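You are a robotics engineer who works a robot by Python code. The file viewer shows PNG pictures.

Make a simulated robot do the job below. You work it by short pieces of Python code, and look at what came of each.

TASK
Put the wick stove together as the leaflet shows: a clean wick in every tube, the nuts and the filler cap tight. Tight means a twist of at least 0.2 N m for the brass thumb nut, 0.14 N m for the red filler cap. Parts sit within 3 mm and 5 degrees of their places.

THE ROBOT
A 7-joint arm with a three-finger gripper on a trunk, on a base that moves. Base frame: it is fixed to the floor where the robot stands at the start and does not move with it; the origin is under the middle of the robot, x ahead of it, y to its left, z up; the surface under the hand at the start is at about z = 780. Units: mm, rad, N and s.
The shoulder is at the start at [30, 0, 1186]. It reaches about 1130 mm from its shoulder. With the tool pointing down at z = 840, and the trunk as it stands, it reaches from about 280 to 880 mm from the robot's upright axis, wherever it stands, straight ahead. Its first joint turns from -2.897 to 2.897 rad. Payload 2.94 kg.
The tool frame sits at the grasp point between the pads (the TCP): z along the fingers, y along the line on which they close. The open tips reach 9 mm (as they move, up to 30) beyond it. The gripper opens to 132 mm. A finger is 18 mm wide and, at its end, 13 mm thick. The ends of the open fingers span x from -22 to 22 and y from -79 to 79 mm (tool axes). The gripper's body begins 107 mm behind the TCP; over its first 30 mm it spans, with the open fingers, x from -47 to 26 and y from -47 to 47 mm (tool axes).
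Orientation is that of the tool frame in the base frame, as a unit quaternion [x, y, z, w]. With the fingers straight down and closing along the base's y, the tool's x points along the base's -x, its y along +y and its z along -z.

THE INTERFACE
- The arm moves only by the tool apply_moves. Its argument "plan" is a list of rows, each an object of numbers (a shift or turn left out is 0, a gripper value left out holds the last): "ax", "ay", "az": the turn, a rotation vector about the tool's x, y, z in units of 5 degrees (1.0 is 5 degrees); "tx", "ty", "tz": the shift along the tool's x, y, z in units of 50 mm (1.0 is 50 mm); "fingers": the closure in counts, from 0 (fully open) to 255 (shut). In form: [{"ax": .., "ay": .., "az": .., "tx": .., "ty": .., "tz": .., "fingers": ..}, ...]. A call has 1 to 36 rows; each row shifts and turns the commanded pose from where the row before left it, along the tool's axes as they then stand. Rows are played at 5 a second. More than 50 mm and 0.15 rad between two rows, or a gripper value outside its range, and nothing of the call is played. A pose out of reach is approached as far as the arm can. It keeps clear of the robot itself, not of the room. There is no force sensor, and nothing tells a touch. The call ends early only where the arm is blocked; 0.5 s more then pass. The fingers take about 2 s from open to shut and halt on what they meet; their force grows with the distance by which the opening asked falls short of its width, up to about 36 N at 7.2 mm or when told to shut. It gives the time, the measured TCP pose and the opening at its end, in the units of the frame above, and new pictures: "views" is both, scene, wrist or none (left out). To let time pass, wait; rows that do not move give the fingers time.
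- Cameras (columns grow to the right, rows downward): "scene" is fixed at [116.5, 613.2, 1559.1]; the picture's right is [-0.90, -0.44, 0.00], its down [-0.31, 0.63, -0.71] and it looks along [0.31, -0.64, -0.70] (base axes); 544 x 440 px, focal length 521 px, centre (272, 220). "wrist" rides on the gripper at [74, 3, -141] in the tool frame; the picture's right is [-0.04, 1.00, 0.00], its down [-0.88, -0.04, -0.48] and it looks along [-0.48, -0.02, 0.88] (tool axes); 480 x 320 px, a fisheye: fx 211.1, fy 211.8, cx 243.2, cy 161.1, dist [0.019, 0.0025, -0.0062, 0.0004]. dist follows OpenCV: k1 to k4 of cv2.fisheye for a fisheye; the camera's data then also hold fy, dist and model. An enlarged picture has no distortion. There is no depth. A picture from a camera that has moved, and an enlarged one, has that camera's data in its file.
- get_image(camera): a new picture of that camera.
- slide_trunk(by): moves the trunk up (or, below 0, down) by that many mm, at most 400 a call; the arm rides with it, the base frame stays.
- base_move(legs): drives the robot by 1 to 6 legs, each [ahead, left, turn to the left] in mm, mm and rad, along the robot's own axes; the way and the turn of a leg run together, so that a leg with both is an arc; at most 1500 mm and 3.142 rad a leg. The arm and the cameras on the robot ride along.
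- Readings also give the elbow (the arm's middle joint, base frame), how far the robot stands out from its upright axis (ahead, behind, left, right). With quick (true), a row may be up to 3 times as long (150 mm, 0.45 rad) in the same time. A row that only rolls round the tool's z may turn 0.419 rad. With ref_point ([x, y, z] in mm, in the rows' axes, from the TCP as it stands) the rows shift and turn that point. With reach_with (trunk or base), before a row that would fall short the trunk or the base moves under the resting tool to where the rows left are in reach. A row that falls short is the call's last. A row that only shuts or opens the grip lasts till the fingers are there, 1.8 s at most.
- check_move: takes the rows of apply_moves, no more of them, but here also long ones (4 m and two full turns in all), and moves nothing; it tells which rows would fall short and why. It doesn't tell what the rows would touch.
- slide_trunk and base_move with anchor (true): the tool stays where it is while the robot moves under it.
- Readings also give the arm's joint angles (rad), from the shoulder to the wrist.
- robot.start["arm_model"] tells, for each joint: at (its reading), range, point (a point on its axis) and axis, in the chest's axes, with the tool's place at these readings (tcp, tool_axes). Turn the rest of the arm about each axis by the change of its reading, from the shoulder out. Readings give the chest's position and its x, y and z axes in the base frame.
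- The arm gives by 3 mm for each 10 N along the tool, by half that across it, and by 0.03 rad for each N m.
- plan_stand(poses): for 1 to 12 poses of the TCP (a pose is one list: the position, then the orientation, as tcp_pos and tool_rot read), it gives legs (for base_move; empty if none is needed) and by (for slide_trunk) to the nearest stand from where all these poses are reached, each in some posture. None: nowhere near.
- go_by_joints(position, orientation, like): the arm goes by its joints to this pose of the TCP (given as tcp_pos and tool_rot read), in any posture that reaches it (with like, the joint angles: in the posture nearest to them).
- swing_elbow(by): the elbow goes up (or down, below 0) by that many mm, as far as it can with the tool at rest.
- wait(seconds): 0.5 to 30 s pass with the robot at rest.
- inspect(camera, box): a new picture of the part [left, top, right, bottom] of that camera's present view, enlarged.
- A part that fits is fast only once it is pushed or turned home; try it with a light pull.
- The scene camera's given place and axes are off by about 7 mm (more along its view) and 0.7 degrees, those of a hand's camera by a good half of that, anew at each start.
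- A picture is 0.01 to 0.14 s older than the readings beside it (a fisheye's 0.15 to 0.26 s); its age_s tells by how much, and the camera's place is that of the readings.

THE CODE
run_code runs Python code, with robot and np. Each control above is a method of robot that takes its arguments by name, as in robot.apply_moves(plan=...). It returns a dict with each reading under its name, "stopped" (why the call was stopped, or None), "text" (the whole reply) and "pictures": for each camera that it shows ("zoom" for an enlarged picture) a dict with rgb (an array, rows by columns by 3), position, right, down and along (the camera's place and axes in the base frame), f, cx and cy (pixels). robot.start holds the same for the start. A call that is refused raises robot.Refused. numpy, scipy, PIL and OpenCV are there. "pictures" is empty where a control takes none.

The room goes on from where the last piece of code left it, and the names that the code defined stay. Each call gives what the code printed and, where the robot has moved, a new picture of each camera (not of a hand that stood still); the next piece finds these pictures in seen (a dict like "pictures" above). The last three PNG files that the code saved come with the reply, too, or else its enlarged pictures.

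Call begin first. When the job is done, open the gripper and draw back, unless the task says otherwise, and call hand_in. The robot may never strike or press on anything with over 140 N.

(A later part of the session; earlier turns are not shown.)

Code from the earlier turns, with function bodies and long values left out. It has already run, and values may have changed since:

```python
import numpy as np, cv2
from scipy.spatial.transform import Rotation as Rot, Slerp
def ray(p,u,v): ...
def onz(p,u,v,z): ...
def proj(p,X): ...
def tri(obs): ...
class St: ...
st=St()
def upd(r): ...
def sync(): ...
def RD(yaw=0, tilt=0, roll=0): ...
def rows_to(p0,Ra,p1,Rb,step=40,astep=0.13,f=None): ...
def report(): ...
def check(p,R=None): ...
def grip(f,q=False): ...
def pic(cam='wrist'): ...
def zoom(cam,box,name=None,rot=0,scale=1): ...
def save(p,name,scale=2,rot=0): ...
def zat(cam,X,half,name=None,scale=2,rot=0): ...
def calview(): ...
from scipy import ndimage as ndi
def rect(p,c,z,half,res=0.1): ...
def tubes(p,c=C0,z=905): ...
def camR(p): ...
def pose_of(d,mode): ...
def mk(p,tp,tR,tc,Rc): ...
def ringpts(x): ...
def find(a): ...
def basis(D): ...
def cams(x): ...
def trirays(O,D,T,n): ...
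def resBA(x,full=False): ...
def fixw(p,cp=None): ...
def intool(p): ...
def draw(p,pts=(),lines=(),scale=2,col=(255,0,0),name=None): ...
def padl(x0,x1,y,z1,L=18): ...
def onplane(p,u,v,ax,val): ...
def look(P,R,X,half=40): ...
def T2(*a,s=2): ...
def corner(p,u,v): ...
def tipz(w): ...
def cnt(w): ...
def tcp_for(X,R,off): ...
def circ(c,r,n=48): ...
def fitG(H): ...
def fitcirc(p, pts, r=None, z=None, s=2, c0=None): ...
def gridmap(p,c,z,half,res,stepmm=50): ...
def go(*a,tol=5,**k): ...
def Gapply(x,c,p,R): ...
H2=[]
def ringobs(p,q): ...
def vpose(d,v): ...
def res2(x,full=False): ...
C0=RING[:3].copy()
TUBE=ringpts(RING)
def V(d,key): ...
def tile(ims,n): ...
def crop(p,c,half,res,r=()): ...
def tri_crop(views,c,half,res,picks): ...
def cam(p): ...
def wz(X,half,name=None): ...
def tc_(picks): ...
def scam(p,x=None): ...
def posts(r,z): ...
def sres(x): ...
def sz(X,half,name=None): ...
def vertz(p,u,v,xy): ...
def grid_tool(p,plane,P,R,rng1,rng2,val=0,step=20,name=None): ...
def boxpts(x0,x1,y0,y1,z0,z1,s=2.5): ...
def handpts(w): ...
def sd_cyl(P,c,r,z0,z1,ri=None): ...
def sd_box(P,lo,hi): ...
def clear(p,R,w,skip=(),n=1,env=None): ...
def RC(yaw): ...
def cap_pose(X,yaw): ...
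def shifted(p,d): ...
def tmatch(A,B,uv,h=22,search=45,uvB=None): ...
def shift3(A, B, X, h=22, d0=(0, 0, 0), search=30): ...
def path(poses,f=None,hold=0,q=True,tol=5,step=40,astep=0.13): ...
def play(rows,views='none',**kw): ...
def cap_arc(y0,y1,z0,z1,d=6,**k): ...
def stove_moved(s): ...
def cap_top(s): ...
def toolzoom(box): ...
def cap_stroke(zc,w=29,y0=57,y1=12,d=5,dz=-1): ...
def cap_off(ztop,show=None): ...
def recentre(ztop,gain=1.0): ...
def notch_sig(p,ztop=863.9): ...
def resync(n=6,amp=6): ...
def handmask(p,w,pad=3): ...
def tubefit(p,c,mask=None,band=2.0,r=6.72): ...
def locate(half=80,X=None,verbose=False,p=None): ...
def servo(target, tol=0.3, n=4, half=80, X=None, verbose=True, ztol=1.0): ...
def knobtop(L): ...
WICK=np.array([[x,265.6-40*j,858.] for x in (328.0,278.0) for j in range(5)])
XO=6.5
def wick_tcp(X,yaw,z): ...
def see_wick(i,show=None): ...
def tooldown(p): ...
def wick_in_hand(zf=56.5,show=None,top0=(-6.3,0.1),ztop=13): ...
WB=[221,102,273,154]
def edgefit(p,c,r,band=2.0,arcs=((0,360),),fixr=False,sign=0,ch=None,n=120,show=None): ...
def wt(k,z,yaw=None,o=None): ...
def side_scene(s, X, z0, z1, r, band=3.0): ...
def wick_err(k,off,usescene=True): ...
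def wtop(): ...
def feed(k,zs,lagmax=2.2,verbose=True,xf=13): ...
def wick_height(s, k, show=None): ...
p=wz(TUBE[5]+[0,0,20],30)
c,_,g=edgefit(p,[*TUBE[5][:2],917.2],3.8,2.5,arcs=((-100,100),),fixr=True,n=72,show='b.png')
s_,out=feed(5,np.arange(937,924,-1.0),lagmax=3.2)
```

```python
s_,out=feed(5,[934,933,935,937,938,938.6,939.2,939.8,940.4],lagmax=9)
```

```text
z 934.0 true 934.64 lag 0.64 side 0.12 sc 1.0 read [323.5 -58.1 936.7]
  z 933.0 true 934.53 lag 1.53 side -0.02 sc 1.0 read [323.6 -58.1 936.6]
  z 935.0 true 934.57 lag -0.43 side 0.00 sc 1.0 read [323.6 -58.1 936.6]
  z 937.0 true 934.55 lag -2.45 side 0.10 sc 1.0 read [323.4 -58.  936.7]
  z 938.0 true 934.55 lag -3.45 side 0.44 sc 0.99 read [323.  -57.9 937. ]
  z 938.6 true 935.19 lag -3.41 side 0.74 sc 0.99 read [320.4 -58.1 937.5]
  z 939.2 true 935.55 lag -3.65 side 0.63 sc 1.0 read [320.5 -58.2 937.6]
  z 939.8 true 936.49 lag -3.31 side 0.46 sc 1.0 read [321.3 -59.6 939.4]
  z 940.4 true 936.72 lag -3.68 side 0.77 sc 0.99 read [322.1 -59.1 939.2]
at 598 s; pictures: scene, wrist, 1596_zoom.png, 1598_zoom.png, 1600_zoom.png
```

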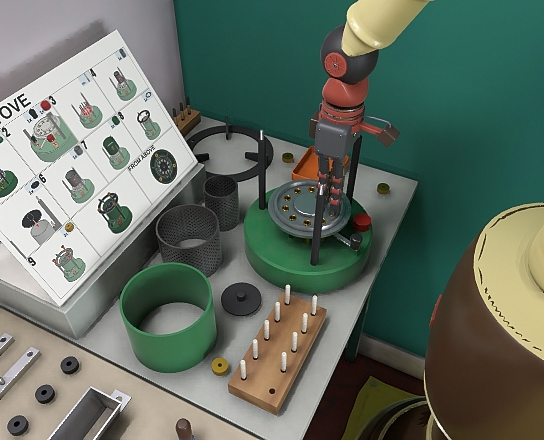

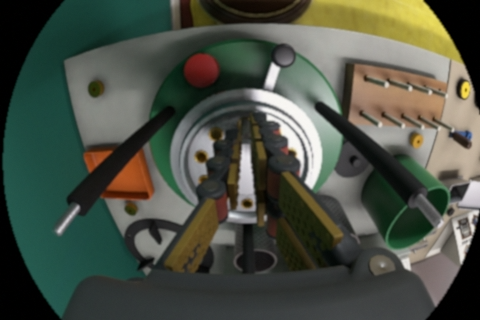

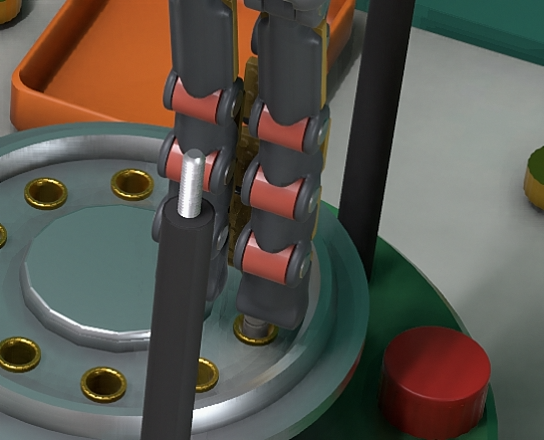

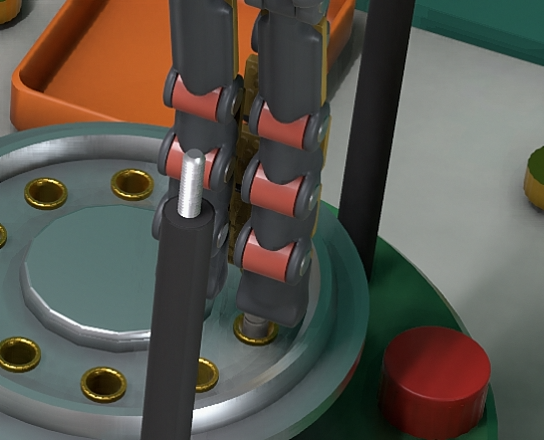

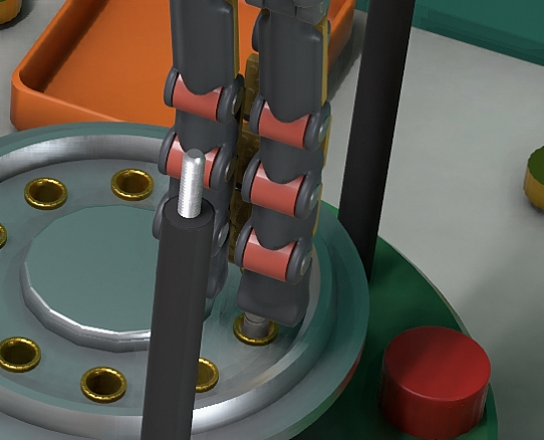

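```python
go([st.cp[0],st.cp[1],935.5],step=2,hold=2,q=True);go([st.cp[0],st.cp[1],937.5],q=True)
grip(cnt(15),q=True);go(st.cp+[0,0,25],step=8,q=True);go(st.cp+[0,0,50],hold=2,q=True)
print('wick5',wick_height(sz(TUBE[5]+[0,0,15],45),5))
ZG=872;DZ=ZG-869
def softsync(H,gain=0.7):
    # pull the tracked pose toward the mean of recent free-air readings
    e=np.mean([h[2]-h[0] for h in H],0);er=np.mean([(h[3]*h[1].inv()).as_rotvec() for h in H],0)
    st.cp=st.cp+gain*e;st.cR=Rot.from_rotvec(gain*er)*st.cR;return e,np.degrees(er)
def pick_wick(i):
    n0=len(H2)
    go([st.cp[0],st.cp[1],1080],q=True)
    go(*wick_tcp(WICK[i],0,1080),f=cnt(16),q=True)
    go(*wick_tcp(WICK[i],0,940),q=True)
    go(*wick_tcp(WICK[i],0,915),step=15,q=True)
    print(' sync',softsync(H2[n0:],0.5))
    go(*wick_tcp(WICK[i],0,895),step=15,hold=3,q=True)
    c,g=see_wick(i);assert g>0.7 and np.linalg.norm(c[:2]-WICK[i][:2])<3,(c,g)
    go(*wick_tcp(c,0,885),step=10,q=True)
    go(*wick_tcp(c,0,ZG),step=7,hold=3,q=True)
    for it in range(4):
        c2,g=see_wick(i);o=st.cR.inv().apply(c2-st.cp);print(' in hand',o,g)
        assert g>0.6
        if abs(o[0]-XO)<0.8 and abs(o[1])<0.8: break
        go(st.cp+0.8*st.cR.apply([o[0]-XO,o[1],0]),hold=3,q=True)
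    else: raise RuntimeError('no fit')
    grip(cnt(10.5),q=True);grip(cnt(3.5),q=True);upd(robot.wait(seconds=0.5))
    assert 7<st.w<9.5,st.w
    go(st.cp+[0,0,35],step=7,q=True)
    go(st.cp+[0,0,40],step=15,hold=3,q=True)
    a,b,g1,g2=wick_in_hand(54.5+DZ,show='w.png',top0=(-5.7,0.1),ztop=13+DZ);print(' held',st.w,a,b,g1,g2)
    assert g2>0.6 and abs(b[0]+6.4)<1.5 and abs(b[1])<1,(a,b)
    return np.array([-b[0],b[1],0])
def wick_err(k,off,usescene=True):
    L=locate(70,X=(TUBE[k]+C0)/2)
    d=L['d'] if L else st.p-st.cp;R=L['R'] if L else st.R
    X=st.cp+d+R.apply(off+[0,0,83+DZ]);ew=(X-TUBE[k])[:2]
    s=sz(TUBE[k]+[0,0,20],45)
    uf,side,a1,b1=side_scene(s,TUBE[k],X[2]+2,X[2]+24,4.1)
    uw,_,a2,b2=side_scene(s,TUBE[k],X[2]+31,X[2]+42,3.85)
    e=ew.copy();xa=st.cR.apply([1,0,0])[:2]
    good=[u for u,a,b in((uf,a1,b1),(uw,a2,b2)) if b>3 and abs(u-ew@side[:2])<1.3]
    if usescene and good:
        e=ew+xa*(np.mean(good)-ew@side[:2])/(xa@side[:2])
    print(f'  wrist {ew} n={L["n"] if L else 0} z={X[2]-TUBE[k][2]:.1f} | side wrist {ew@side[:2]:.2f} ferrule {uf:.2f}({b1:.1f}) cotton {uw:.2f}({b2:.1f}) -> {e}')
    return e,s,L
def over_tube(k,off):
    go([st.cp[0],st.cp[1],1140],q=True)
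    go(*wt(k,1140,o=off),q=True)
    go(*wt(k,1030,o=off),q=True)
    go(*wt(k,984+DZ,o=off),step=12,hold=3,q=True)
    for it in range(6):
        e,s,L=wick_err(k,off,usescene=k not in(4,))
        assert L is not None and L['n']>=2
        if np.linalg.norm(e)<0.55 and it>0: break
        go([*(st.cp[:2]-0.7*e),981+DZ],hold=3,q=True)
    else: assert np.linalg.norm(e)<1.0
    return s
def insert(k):
    p0=st.cp.copy();lag=[]
    for z in (977,974,970,962,950,940,934):
        go([p0[0],p0[1],z+DZ],step=4,hold=1,q=True,tol=5);lag.append(round(float((st.p-st.cp)[2]),1))
        if lag[-1]>2.8: print('resistance',lag);go(p0,step=4);raise RuntimeError('resist')
    go([p0[0],p0[1],930+DZ],step=2,q=True);go([p0[0],p0[1],927.8+DZ],step=2,hold=2,q=True,tol=6);lag.append(round(float((st.p-st.cp)[2]),1))
    go([p0[0],p0[1],930+DZ],q=True)
    grip(cnt(14.5),q=True);go(st.cp+[0,0,22],step=6,q=True);go(st.cp+[0,0,50],hold=2,q=True)
    s=sz(TUBE[k]+[0,0,15],45);print(' lags',lag,'height',wick_height(s,k));return s
off=pick_wick(6)
s_=over_tube(6,off);save(s_,'a.png');save(toolzoom(WB),'b.png')
```

```text
wick5 (918.9, 10.72)
 sync (array([-0.58, -0.1 , -0.22]), array([-0.06,  0.03,  0.2 ]))
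 in hand [ 6.83 -0.13 16.  ] 1.0
 held 8.2 [ -5.91   0.09 -16.  ] [ -6.65  -0.04 -57.5 ] 0.97 1.0
  wrist [-0.03 -1.64] n=2 z=5.8 | side wrist 0.50 ferrule 1.30(6.5) cotton 1.14(9.1) -> [-0.72 -1.82]
  wrist [0.38 0.52] n=4 z=3.5 | side wrist -0.51 ferrule -0.04(7.0) cotton -0.34(6.8) -> [0.07 0.43]
at 624 s; pictures: scene, wrist, w.png, a.png, b.png
```

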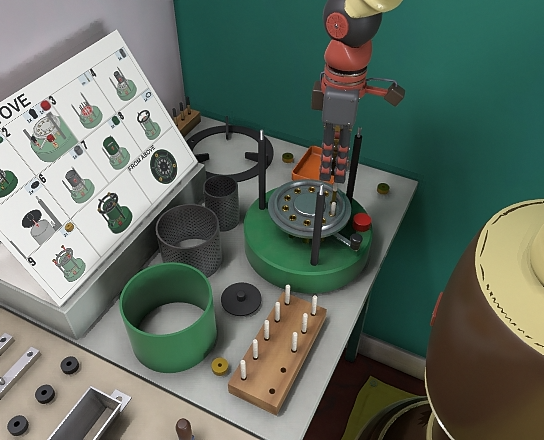

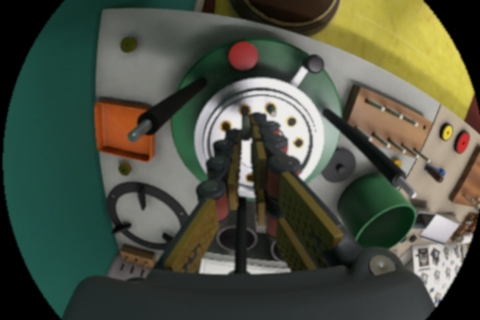

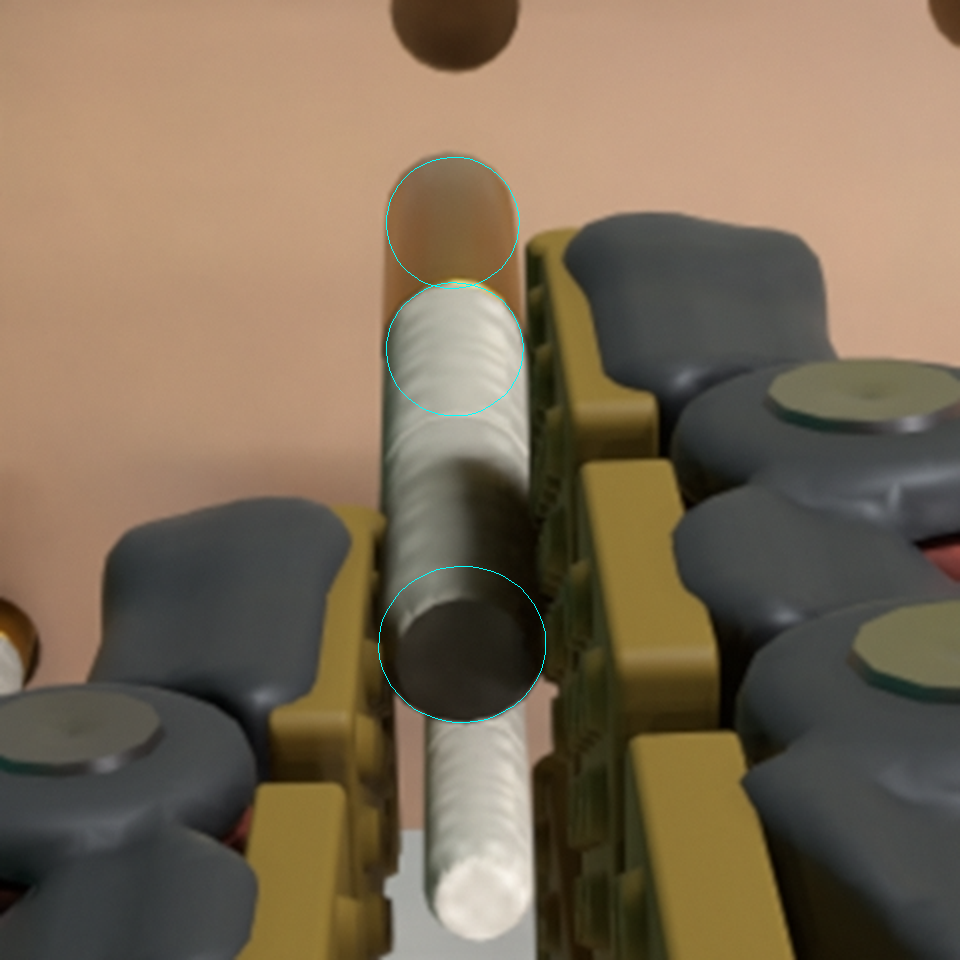

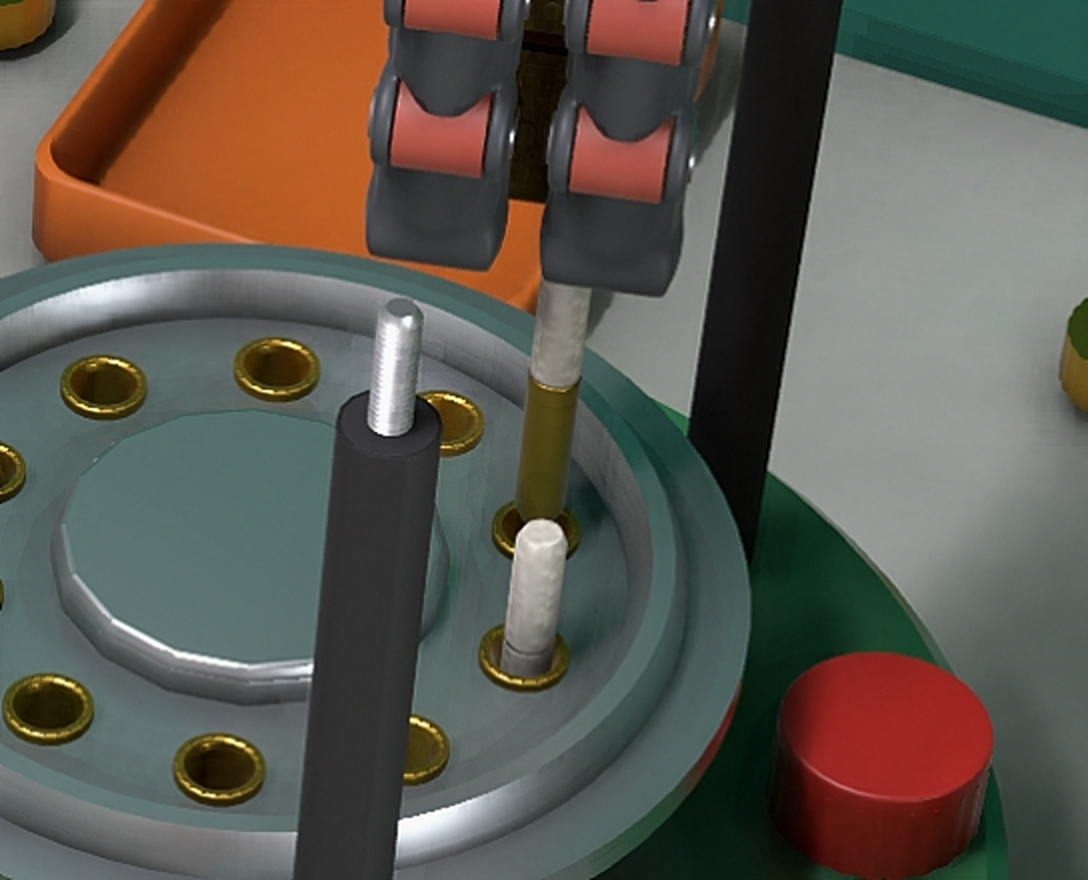

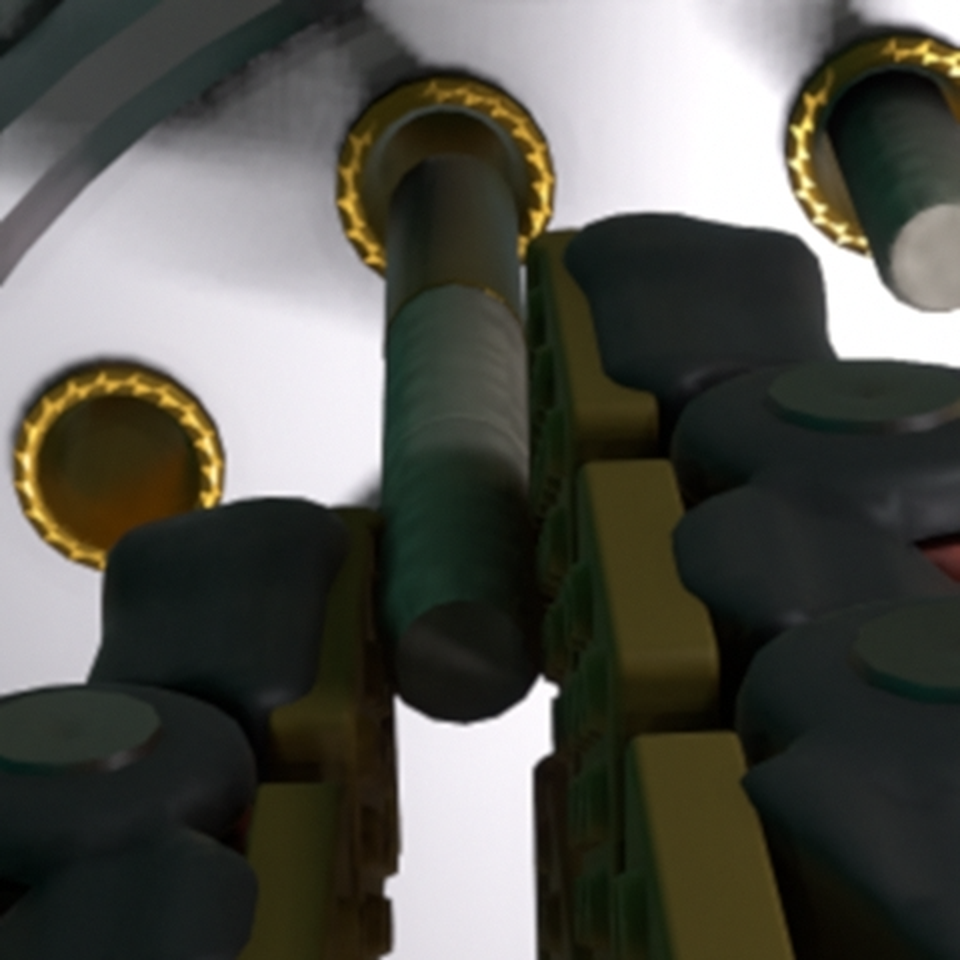

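```python
s_=insert(6);save(s_,'c.png')
off=pick_wick(7)
s_=over_tube(4,off);save(s_,'a.png');save(toolzoom(WB),'b.png')
```

```text
lags [-0.9, -0.6, -0.8, -0.6, -0.7, -0.7, 0.3, -0.3] height (919.05, 4.78)
 sync (array([-0.44, -0.07,  0.1 ]), array([-0.11, -0.06, -0.16]))
 in hand [ 6.6  -0.62 16.  ] 1.0
 held 8.1 [ -6.42   0.05 -16.  ] [ -7.02   0.01 -57.5 ] 0.97 1.0
  wrist [ 1.04 -0.85] n=6 z=6.6 | side wrist -0.73 ferrule -0.26(2.3) cotton -0.30(5.5) -> [ 1.04 -0.85]
  wrist [ 0.83 -0.07] n=6 z=3.5 | side wrist -0.77 ferrule -0.26(2.2) cotton -0.20(4.9) -> [ 0.83 -0.07]
  wrist [-0.56  0.34] n=6 z=3.3 | side wrist 0.43 ferrule 0.26(3.1) cotton 0.36(4.0) -> [-0.56  0.34]
  wrist [-0.54  0.32] n=6 z=3.2 | side wrist 0.41 ferrule 0.26(3.2) cotton 0.32(3.8) -> [-0.54  0.32]
  wrist [ 0.05 -0.74] n=6 z=3.6 | side wrist 0.18 ferrule 0.10(3.3) cotton 0.20(4.2) -> [ 0.05 -0.74]
  wrist [-0.33  0.06] n=6 z=3.0 | side wrist 0.29 ferrule 0.20(3.5) cotton 0.26(4.0) -> [-0.33  0.06]
at 659 s; pictures: scene, wrist, w.png, a.png, b.png
```

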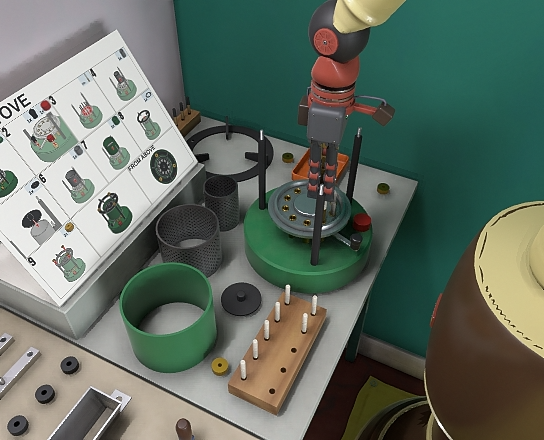

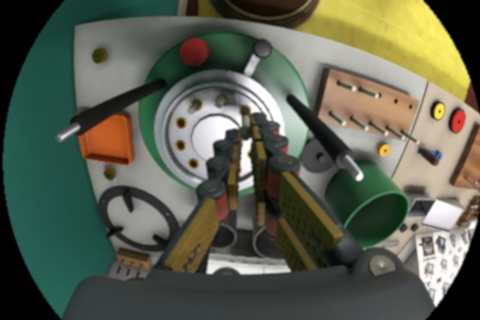

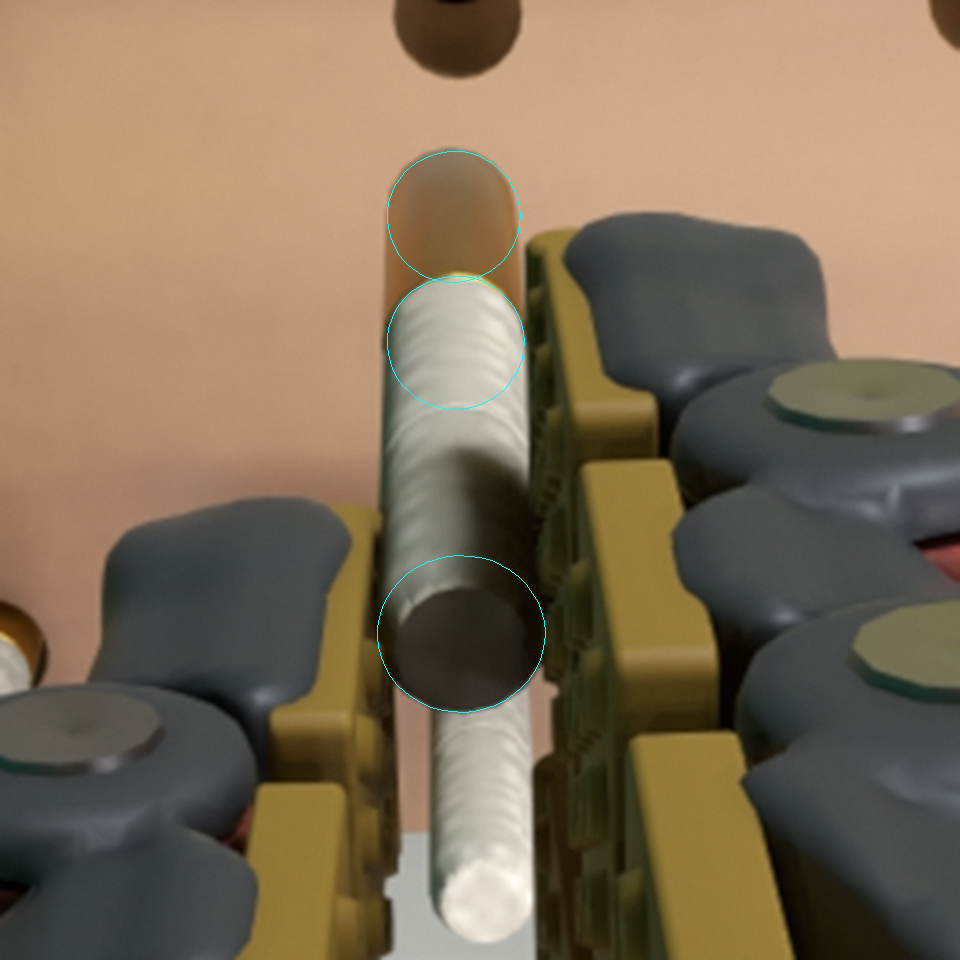

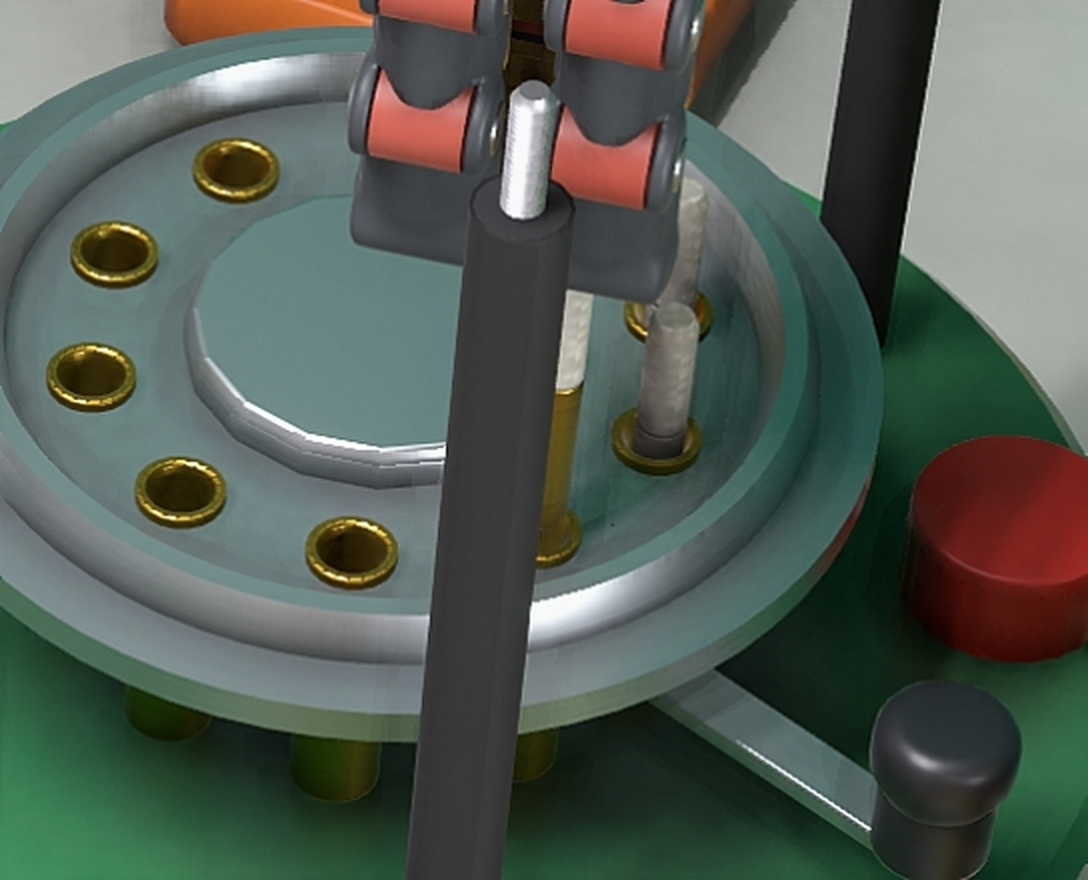

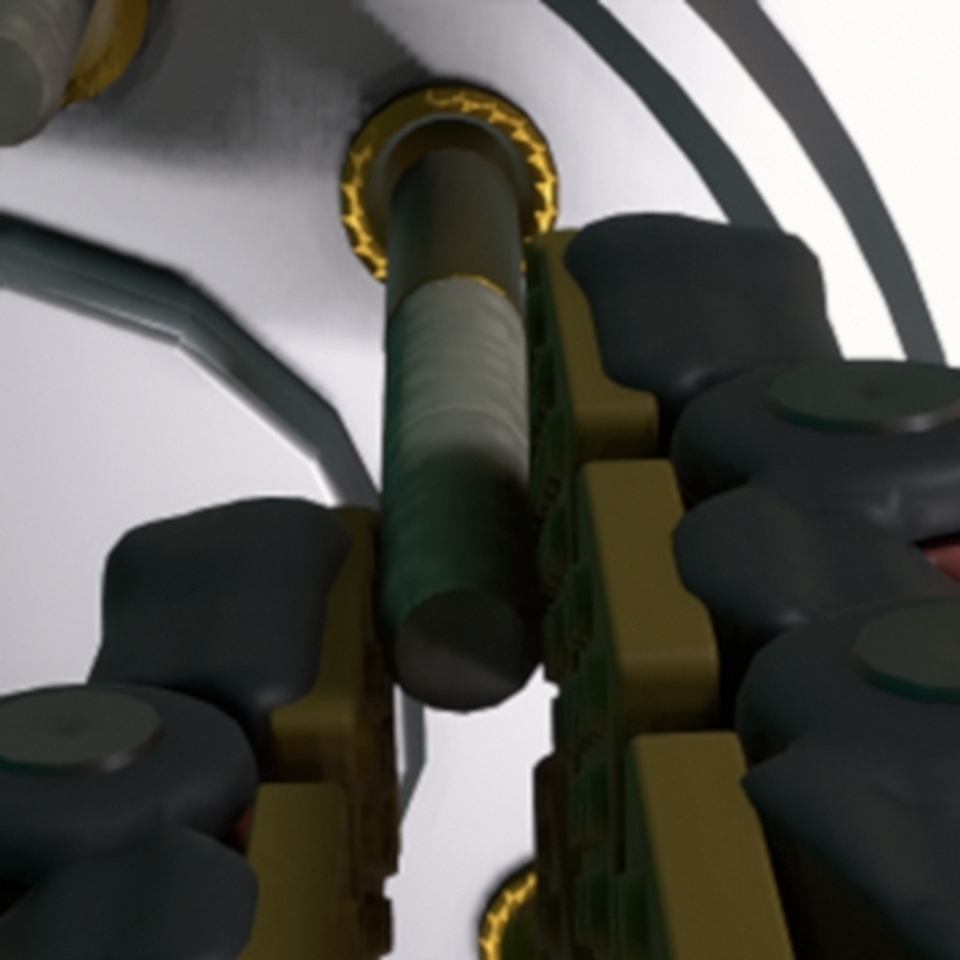

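```python
def insert(k):
    p0=st.cp.copy();lag=[]
    for z in (977,974,970,962,950,940,934):
        go([p0[0],p0[1],z+DZ],step=4,hold=1,q=True,tol=5);lag.append(round(float((st.p-st.cp)[2]),1))
        if lag[-1]>2.8: print('resistance',lag);go(p0,step=4);raise RuntimeError('resist')
    go([p0[0],p0[1],930+DZ],step=2,q=True);go([p0[0],p0[1],926+DZ],step=2,hold=2,q=True,tol=7);lag.append(round(float((st.p-st.cp)[2]),1));zs=st.p[2]
    go([p0[0],p0[1],928.5+DZ],q=True)
    grip(cnt(14.5),q=True);go(st.cp+[0,0,22],step=6,q=True);go(st.cp+[0,0,50],hold=2,q=True)
    s=sz(TUBE[k]+[0,0,15],45);print(' tube',k,'lags',lag,'stall',zs,'height',wick_height(s,k));return s
s_=insert(4)
for i,k in ((8,7),(9,3)):
    off=pick_wick(i);over_tube(k,off);s_=insert(k)
save(sz(C0+[0,0,15],55),'a.png')
```

```text
tube 4 lags [-0.6, -1.4, -1.2, -0.4, -1.9, -2.4, -1.5, 1.9] stall 930.9 height (918.25, 1.52)
 sync (array([ 0.5 , -0.23, -0.97]), array([0.29, 0.15, 0.25]))
 in hand [ 7.31  0.17 16.  ] 1.0
 in hand [ 7.08  0.26 16.  ] 1.0
 held 7.9 [ -7.26   0.   -16.  ] [ -7.57   0.24 -57.5 ] 0.95 0.98
  wrist [ 0.18 -1.07] n=7 z=6.2 | side wrist 0.16 ferrule 0.50(2.7) cotton 0.50(14.7) -> [-0.21 -0.96]
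  wrist [-0.51  0.02] n=7 z=3.8 | side wrist 0.48 ferrule -1.00(3.1) cotton -0.50(13.8) -> [ 0.62 -0.29]
  wrist [-0.55  0.23] n=7 z=3.9 | side wrist 0.45 ferrule 0.66(2.6) cotton 0.70(14.8) -> [-0.84  0.31]
  wrist [-0.53  0.23] n=7 z=3.9 | side wrist 0.43 ferrule 0.64(2.7) cotton 0.66(13.9) -> [-0.79  0.3 ]
  wrist [ 0.05 -1.01] n=7 z=3.7 | side wrist 0.27 ferrule 0.70(2.5) cotton 0.64(13.5) -> [-0.38 -0.89]
  wrist [0.42 0.41] n=7 z=3.6 | side wrist -0.52 ferrule -0.94(2.6) cotton -0.30(13.6) -> [0.16 0.47]
 tube 7 lags [-1.1, -1.0, 0.1, 0.3, -1.7, -1.7, -0.8, 2.7] stall 931.7 height (918.7, 7.47)
 sync (array([-0.69, -0.27, -0.38]), array([-0.  ,  0.04, -0.19]))
 in hand [ 7.15 -0.06 16.  ] 1.0
 held 7.9 [ -6.18   0.09 -16.  ] [ -6.84  -0.09 -57.5 ] 0.95 0.98
  wrist [ 1.75 -0.19] n=7 z=7.4 | side wrist -1.58 ferrule -1.16(5.6) cotton -1.10(20.5) -> [ 1.28 -0.19]
  wrist [0.33 0.21] n=7 z=3.9 | side wrist -0.38 ferrule 0.14(5.8) cotton 0.00(21.0) -> [-0.15  0.21]
 tube 3 lags [-1.7, -1.0, -1.3, 0.8, -0.9, -1.4, -0.4, 2.6] stall 931.6 height (918.4, 6.5)
at 733 s; pictures: scene, wrist, w.png, a.png
```

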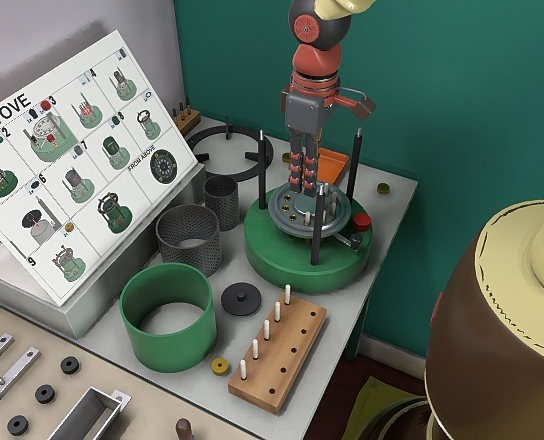

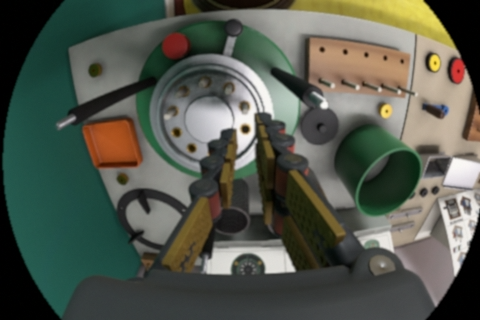

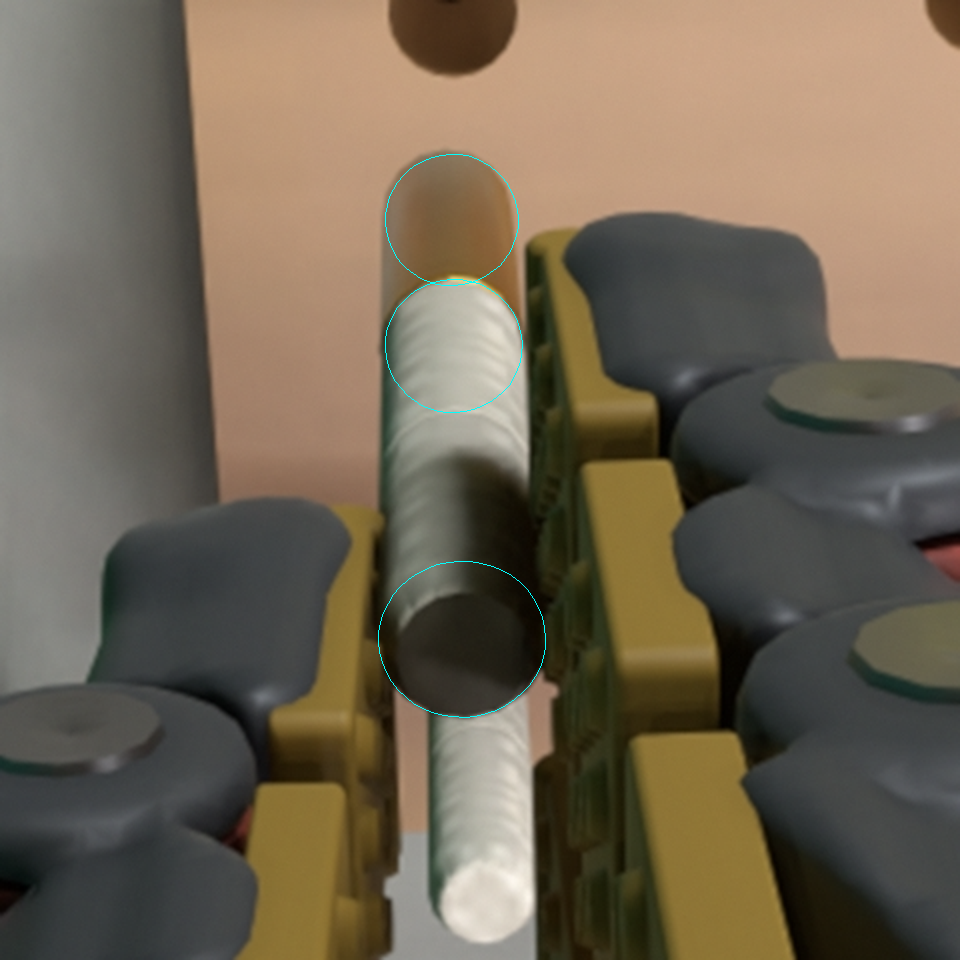

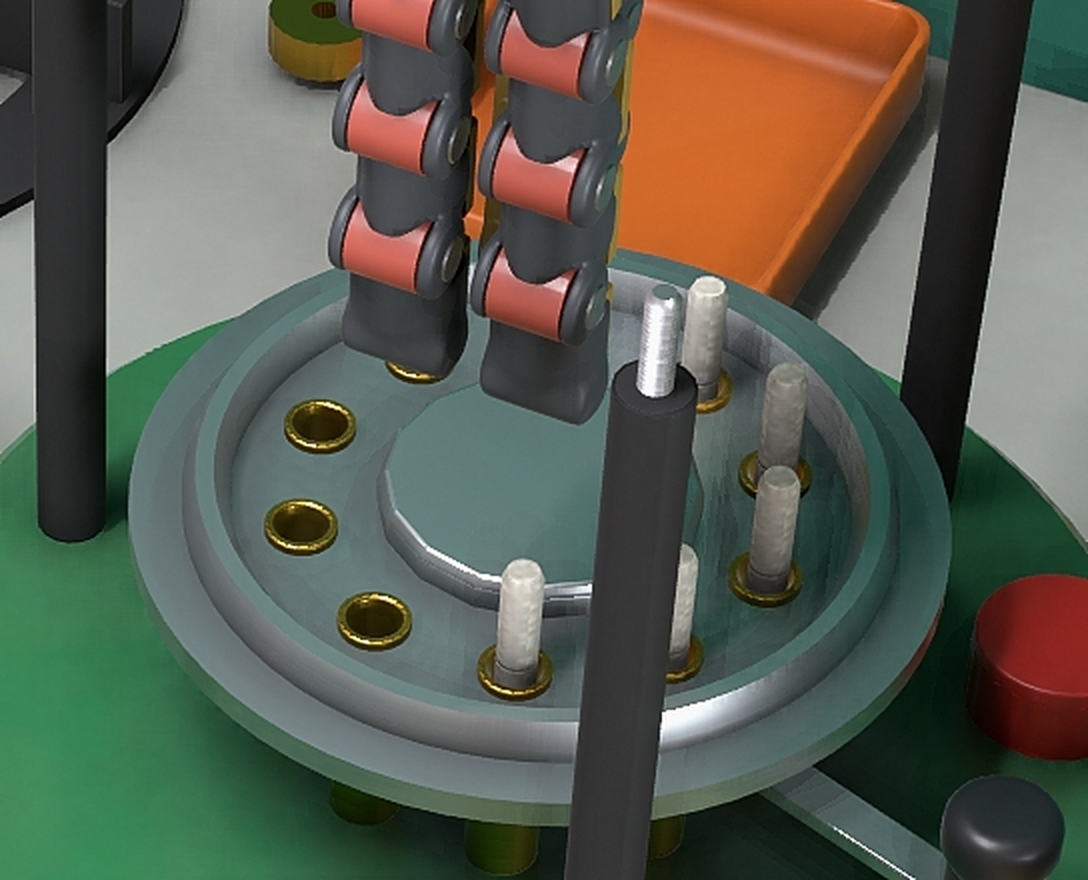

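```python
for i,k in ((0,8),(1,2),(2,9)):
    off=pick_wick(i);over_tube(k,off);s_=insert(k)
save(sz(C0+[0,0,15],55),'a.png')
```

```text
sync (array([ 0.7 , -0.35, -0.82]), array([ 0.06, -0.26, -0.14]))
Traceback (most recent call last):
  File "code85", line 2, in <module>
    off=pick_wick(i);over_tube(k,off);s_=insert(k)
  File "code82", line 17, in pick_wick
    c,g=see_wick(i);assert g>0.7 and np.linalg.norm(c[:2]-WICK[i][:2])<3,(c,g)
                           ^^^^^^^^^^^^^^^^^^^^^^^^^^^^^^^^^^^^^^^^^^^^^
AssertionError: (array([327.45, 267.27, 856.  ]), 0.56)
at 740 s; pictures: scene, wrist, 1823_zoom.png
```

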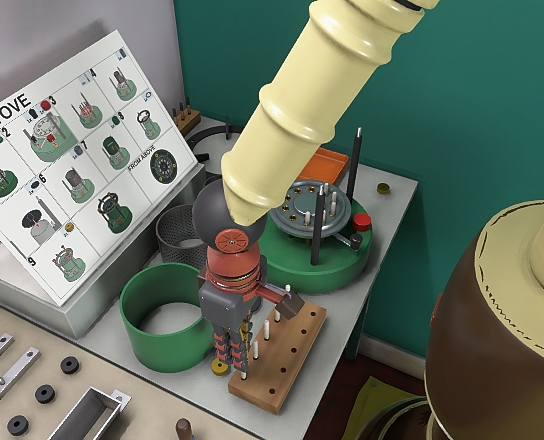

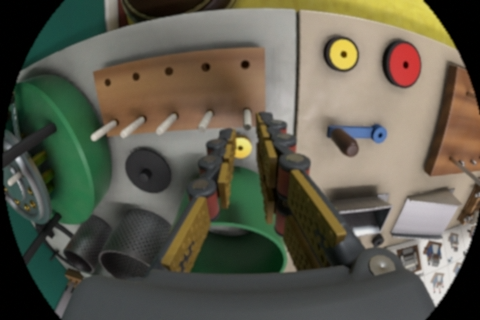

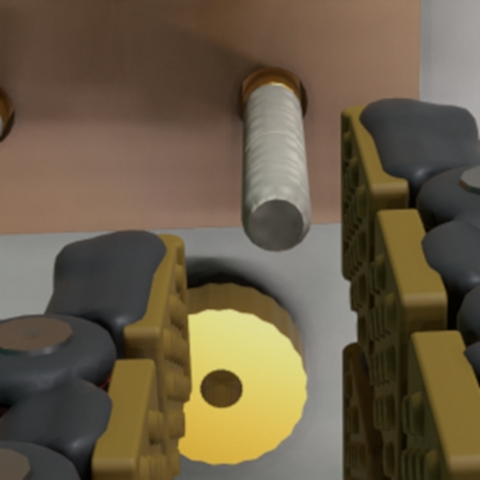

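```python
def see_wick(i,show=None):
    p=wz(WICK[i]-[0,0,20],30)
    b,_,g=edgefit(p,[*WICK[i][:2],814.5],3.8,2.6,ch=(0,0,1),sign=-1,arcs=((115,245),),fixr=True,n=120)
    a,_,g1=edgefit(p,[*b[:2],856],3.8,1.2,arcs=((-100,100),),fixr=True,n=72)
    if show: draw(p,lines=[circ(a,3.8),circ(b,3.8)],name=show)
    print('   collar',b[:2],g,'top',a[:2],g1)
    c=(a+b)/2 if g1>0.6 else b.copy();c[2]=856
    return c,g
see_wick(0,'b.png')
for i,k in ((0,8),(1,2),(2,9)):
    off=pick_wick(i);over_tube(k,off);s_=insert(k)
save(sz(C0+[0,0,15],55),'a.png')
```

```text
collar [328.08 267.38] 1.0 top [328.51 267.23] 0.85
 sync (array([0.78, 0.15, 0.25]), array([-0.03, -0.14, -0.11]))
   collar [327.64 266.98] 1.0 top [328.02 266.92] 0.9
   collar [327.49 266.  ] 1.0 top [327.84 265.9 ] 0.85
 in hand [ 6.67 -0.99 16.  ] 1.0
   collar [328.1 266.2] 1.0 top [328.49 266.1 ] 0.83
 in hand [ 5.9 -0.  16. ] 1.0
 held 8.2 [ -5.69   0.02 -16.  ] [ -6.12   0.32 -57.5 ] 1.0 0.95
  wrist [ 1.34 -1.82] n=8 z=6.2 | side wrist -0.63 ferrule -0.46(8.6) cotton -0.70(12.0) -> [ 1.29 -1.82]
  wrist [ 0.29 -0.16] n=8 z=3.7 | side wrist -0.22 ferrule -0.10(7.8) cotton -0.40(13.8) -> [ 0.33 -0.16]
 tube 8 lags [-1.6, -1.0, -1.8, -2.1, 0.2, -0.9, -0.7, 3.7] stall 932.7 height (919.15, 6.83)
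 sync (array([-0.67, -0.1 , -1.  ]), array([0.06, 0.03, 0.23]))
   collar [327.71 227.48] 1.0 top [328.15 227.34] 0.88
   collar [327.18 226.98] 1.0 top [327.71 226.85] 1.0
 in hand [ 6.99 -0.49 16.  ] 1.0
 held 8.2 [ -6.91   0.03 -16.  ] [ -6.9    0.07 -57.5 ] 1.0 1.0
  wrist [ 0.72 -0.92] n=9 z=6.9 | side wrist -0.31 ferrule -0.50(6.0) cotton -0.34(8.9) -> [ 0.84 -0.92]
  wrist [ 0.3  -0.05] n=9 z=4.7 | side wrist -0.26 ferrule -0.54(5.7) cotton -0.34(11.3) -> [ 0.5  -0.05]
 tube 2 lags [-0.3, -2.5, -1.8, -0.4, -1.5, -1.1, -1.0, 1.7] stall 930.7 height (918.75, 6.62)
 sync (array([ 0.65, -0.57, -1.9 ]), array([-0.2 ,  0.14, -0.03]))
   collar [327.57 186.22] 1.0 top [327.88 186.12] 0.95
   collar [326.73 185.97] 1.0 top [327.05 185.89] 1.0
 in hand [ 7.33 -0.24 16.  ] 1.0
   collar [327.26 185.42] 1.0 top [327.76 185.31] 1.0
 in hand [ 6.04 -0.61 16.  ] 1.0
 held 8.0 [ -5.92   0.05 -16.  ] [ -6.36   0.05 -57.5 ] 1.0 1.0
  wrist [ 1.03 -0.2 ] n=9 z=7.4 | side wrist -0.88 ferrule -0.74(7.4) cotton -0.74(19.5) -> [ 0.88 -0.2 ]
  wrist [0.97 0.38] n=9 z=3.9 | side wrist -1.04 ferrule -0.60(5.8) cotton -0.70(13.1) -> [0.55 0.38]
  wrist [ 0.05 -0.36] n=9 z=3.5 | side wrist 0.09 ferrule 0.54(5.9) cotton 0.44(13.2) -> [-0.38 -0.36]
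 tube 9 lags [0.1, -0.5, -1.3, -1.6, -1.5, -0.8, -2.7, 3.0] stall 932.0 height (918.6, 7.21)
at 834 s; pictures: scene, wrist, b.png, w.png, a.png
```

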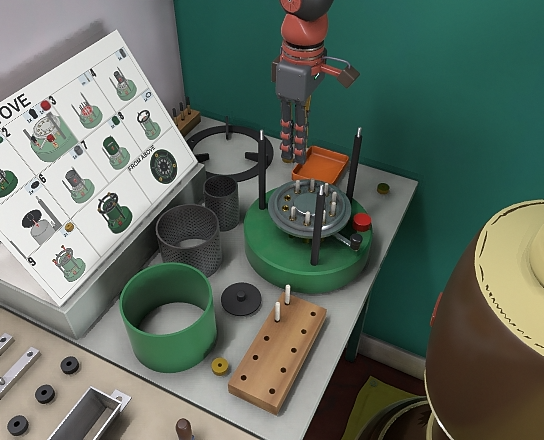

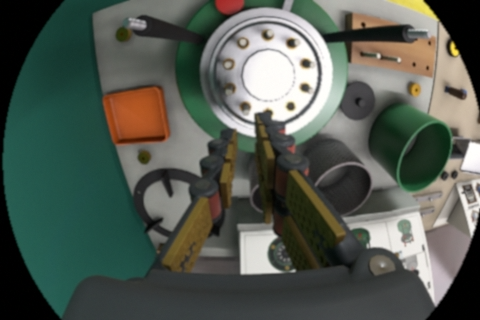

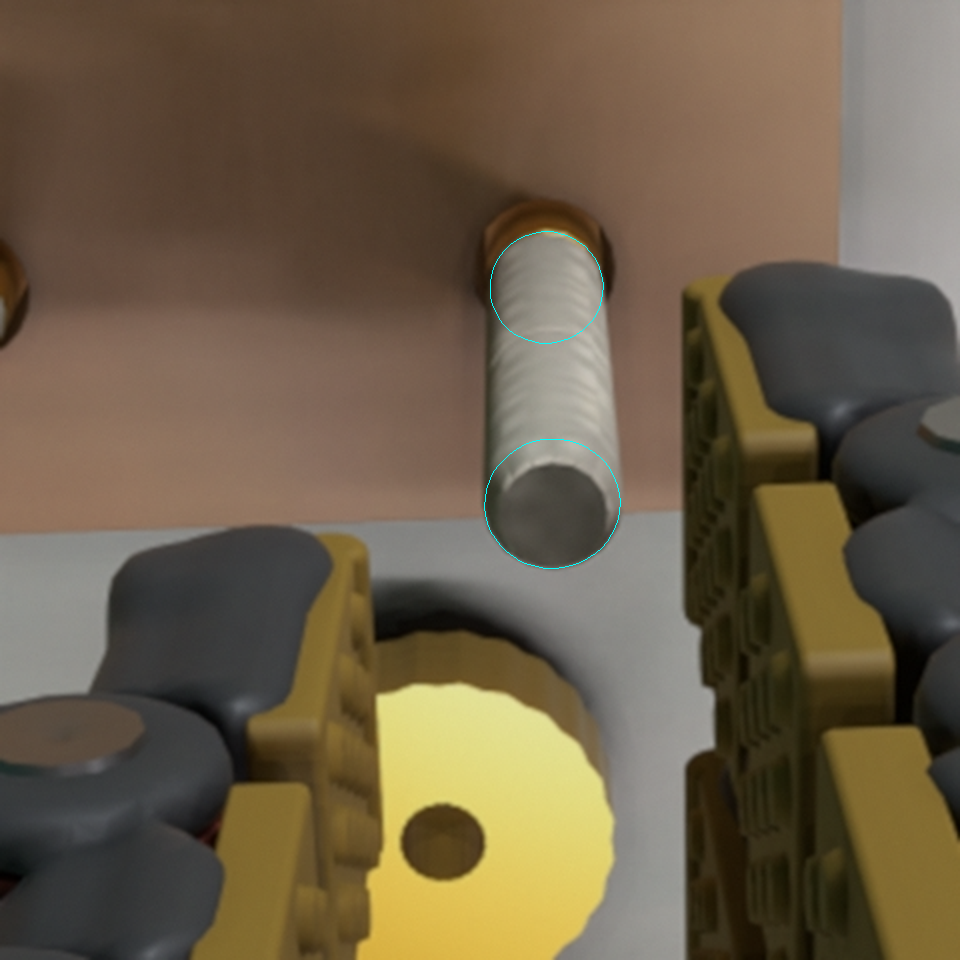

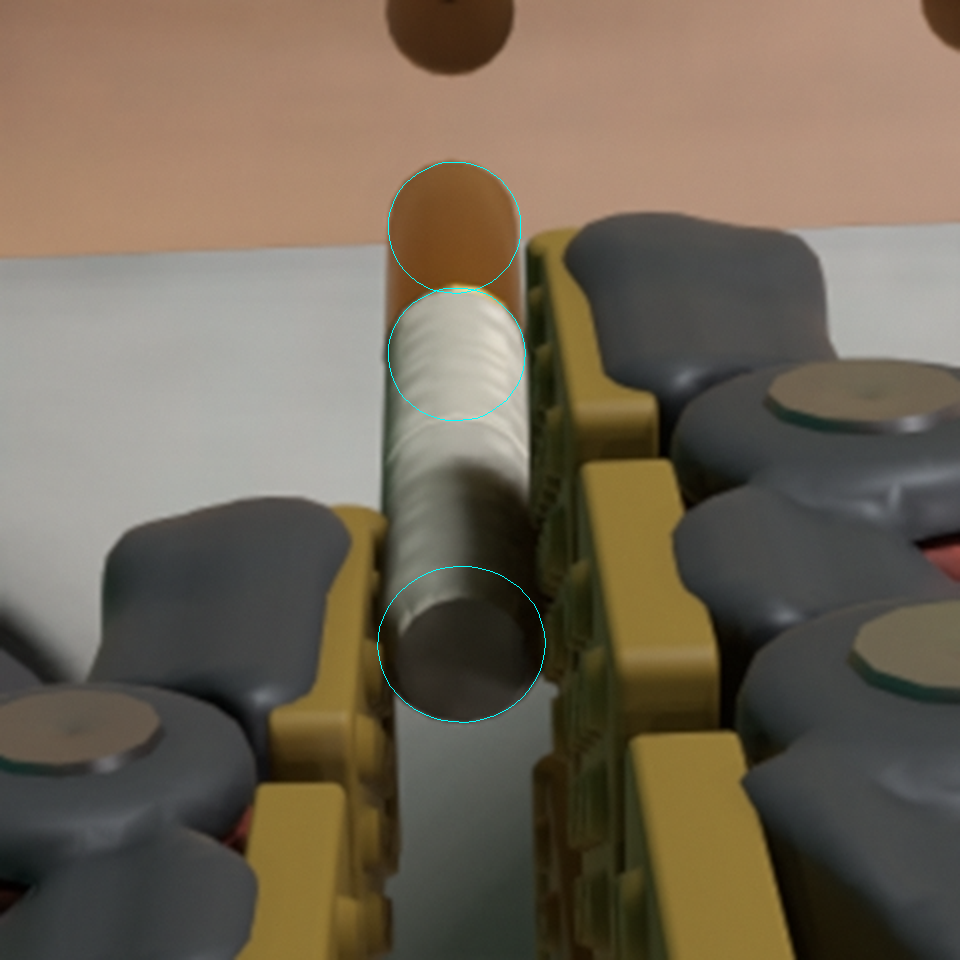

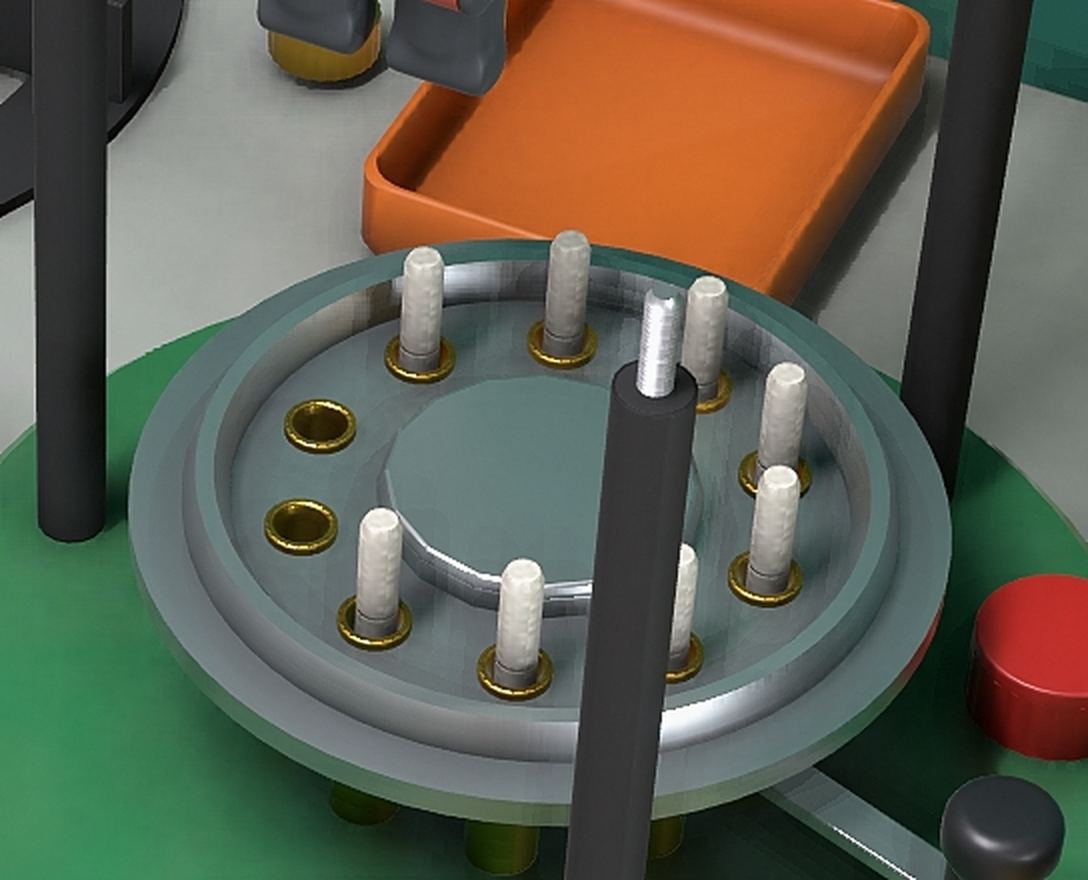

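```python
for i,k in ((3,1),(4,0)):
    off=pick_wick(i);over_tube(k,off);s_=insert(k)
go([st.cp[0],st.cp[1],1080],q=True)
off=np.array([XO,0,0]);k=6
go(*wt(k,1080),q=True);go(*wt(k,975),q=True);go(*wt(k,955),step=10,hold=3,q=True)
L=locate(70,X=(TUBE[k]+C0)/2);print(L['d'],L['n'])
go(wt(k,936)[0]-np.r_[L['d'][:2],0],step=6,hold=3)
p=wz(TUBE[k]+[0,0,20],30);c,_,g=edgefit(p,[*TUBE[k][:2],917],3.8,2.0,arcs=((-90,120),),fixr=True,n=72,show='b.png');o=st.cR.inv().apply(c-st.cp);print(c,g,o)
```

```text
sync (array([ 0.67, -0.4 , -0.9 ]), array([ 0.09, -0.06, -0.11]))
   collar [327.02 146.94] 1.0 top [327.33 146.81] 0.93
   collar [327.41 145.93] 1.0 top [327.79 145.87] 1.0
 in hand [ 6.08 -0.98 16.  ] 1.0
   collar [327.59 145.69] 1.0 top [328.01 145.6 ] 1.0
 in hand [ 6.21 -0.45 16.  ] 1.0
 held 7.9 [ -6.24   0.05 -16.  ] [ -6.61  -0.01 -57.5 ] 0.97 0.95
  wrist [1.2  0.22] n=10 z=7.3 | side wrist -1.19 ferrule -1.06(9.3) cotton -1.10(17.8) -> [1.07 0.26]
  wrist [ 0.36 -0.31] n=10 z=4.7 | side wrist -0.20 ferrule -0.16(6.4) cotton -0.10(15.9) -> [ 0.27 -0.29]
 tube 1 lags [-1.3, -0.7, -0.7, -0.2, -1.8, -0.8, -1.0, 1.5] stall 930.5 height (918.85, 10.81)
 sync (array([-0.33,  0.7 , -0.6 ]), array([-0.15,  0.03, -0.13]))
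   collar [327.81 105.6 ] 1.0 top [328.27 105.41] 0.9
   collar [327.6  105.88] 0.98 top [328.06 105.81] 1.0
 in hand [ 6.71  0.34 16.  ] 0.98
 held 7.9 [ -6.41  -0.02 -16.  ] [ -6.93   0.08 -57.5 ] 1.0 1.0
  wrist [ 0.71 -0.42] n=9 z=6.7 | side wrist -0.48 ferrule -0.30(5.0) cotton -0.44(4.5) -> [ 0.6  -0.45]
  wrist [0.47 0.34] n=9 z=4.4 | side wrist -0.56 ferrule -0.16(5.0) cotton -0.30(8.0) -> [0.14 0.25]
 tube 0 lags [-1.1, -1.1, -1.4, -0.1, -1.3, 0.0, -0.4, 1.1] stall 930.1 height (918.45, 3.62)
[ 0.66 -0.54  0.13] 1
t=902.6 p=[331.5 -84.4 934.9] err=[ 0.44 -0.26 -1.1 ] rerr=[ 0.36 -0.07 -0.07] w=14.5 q=[ 0.21  0.03  0.71  1.91  0.01  0.49 -0.48] stop=None
[324.95 -85.71 917.  ] 1.0 [ 6.31  0.07 19.  ]
at 903 s; pictures: scene, wrist, w.png, b.png
```

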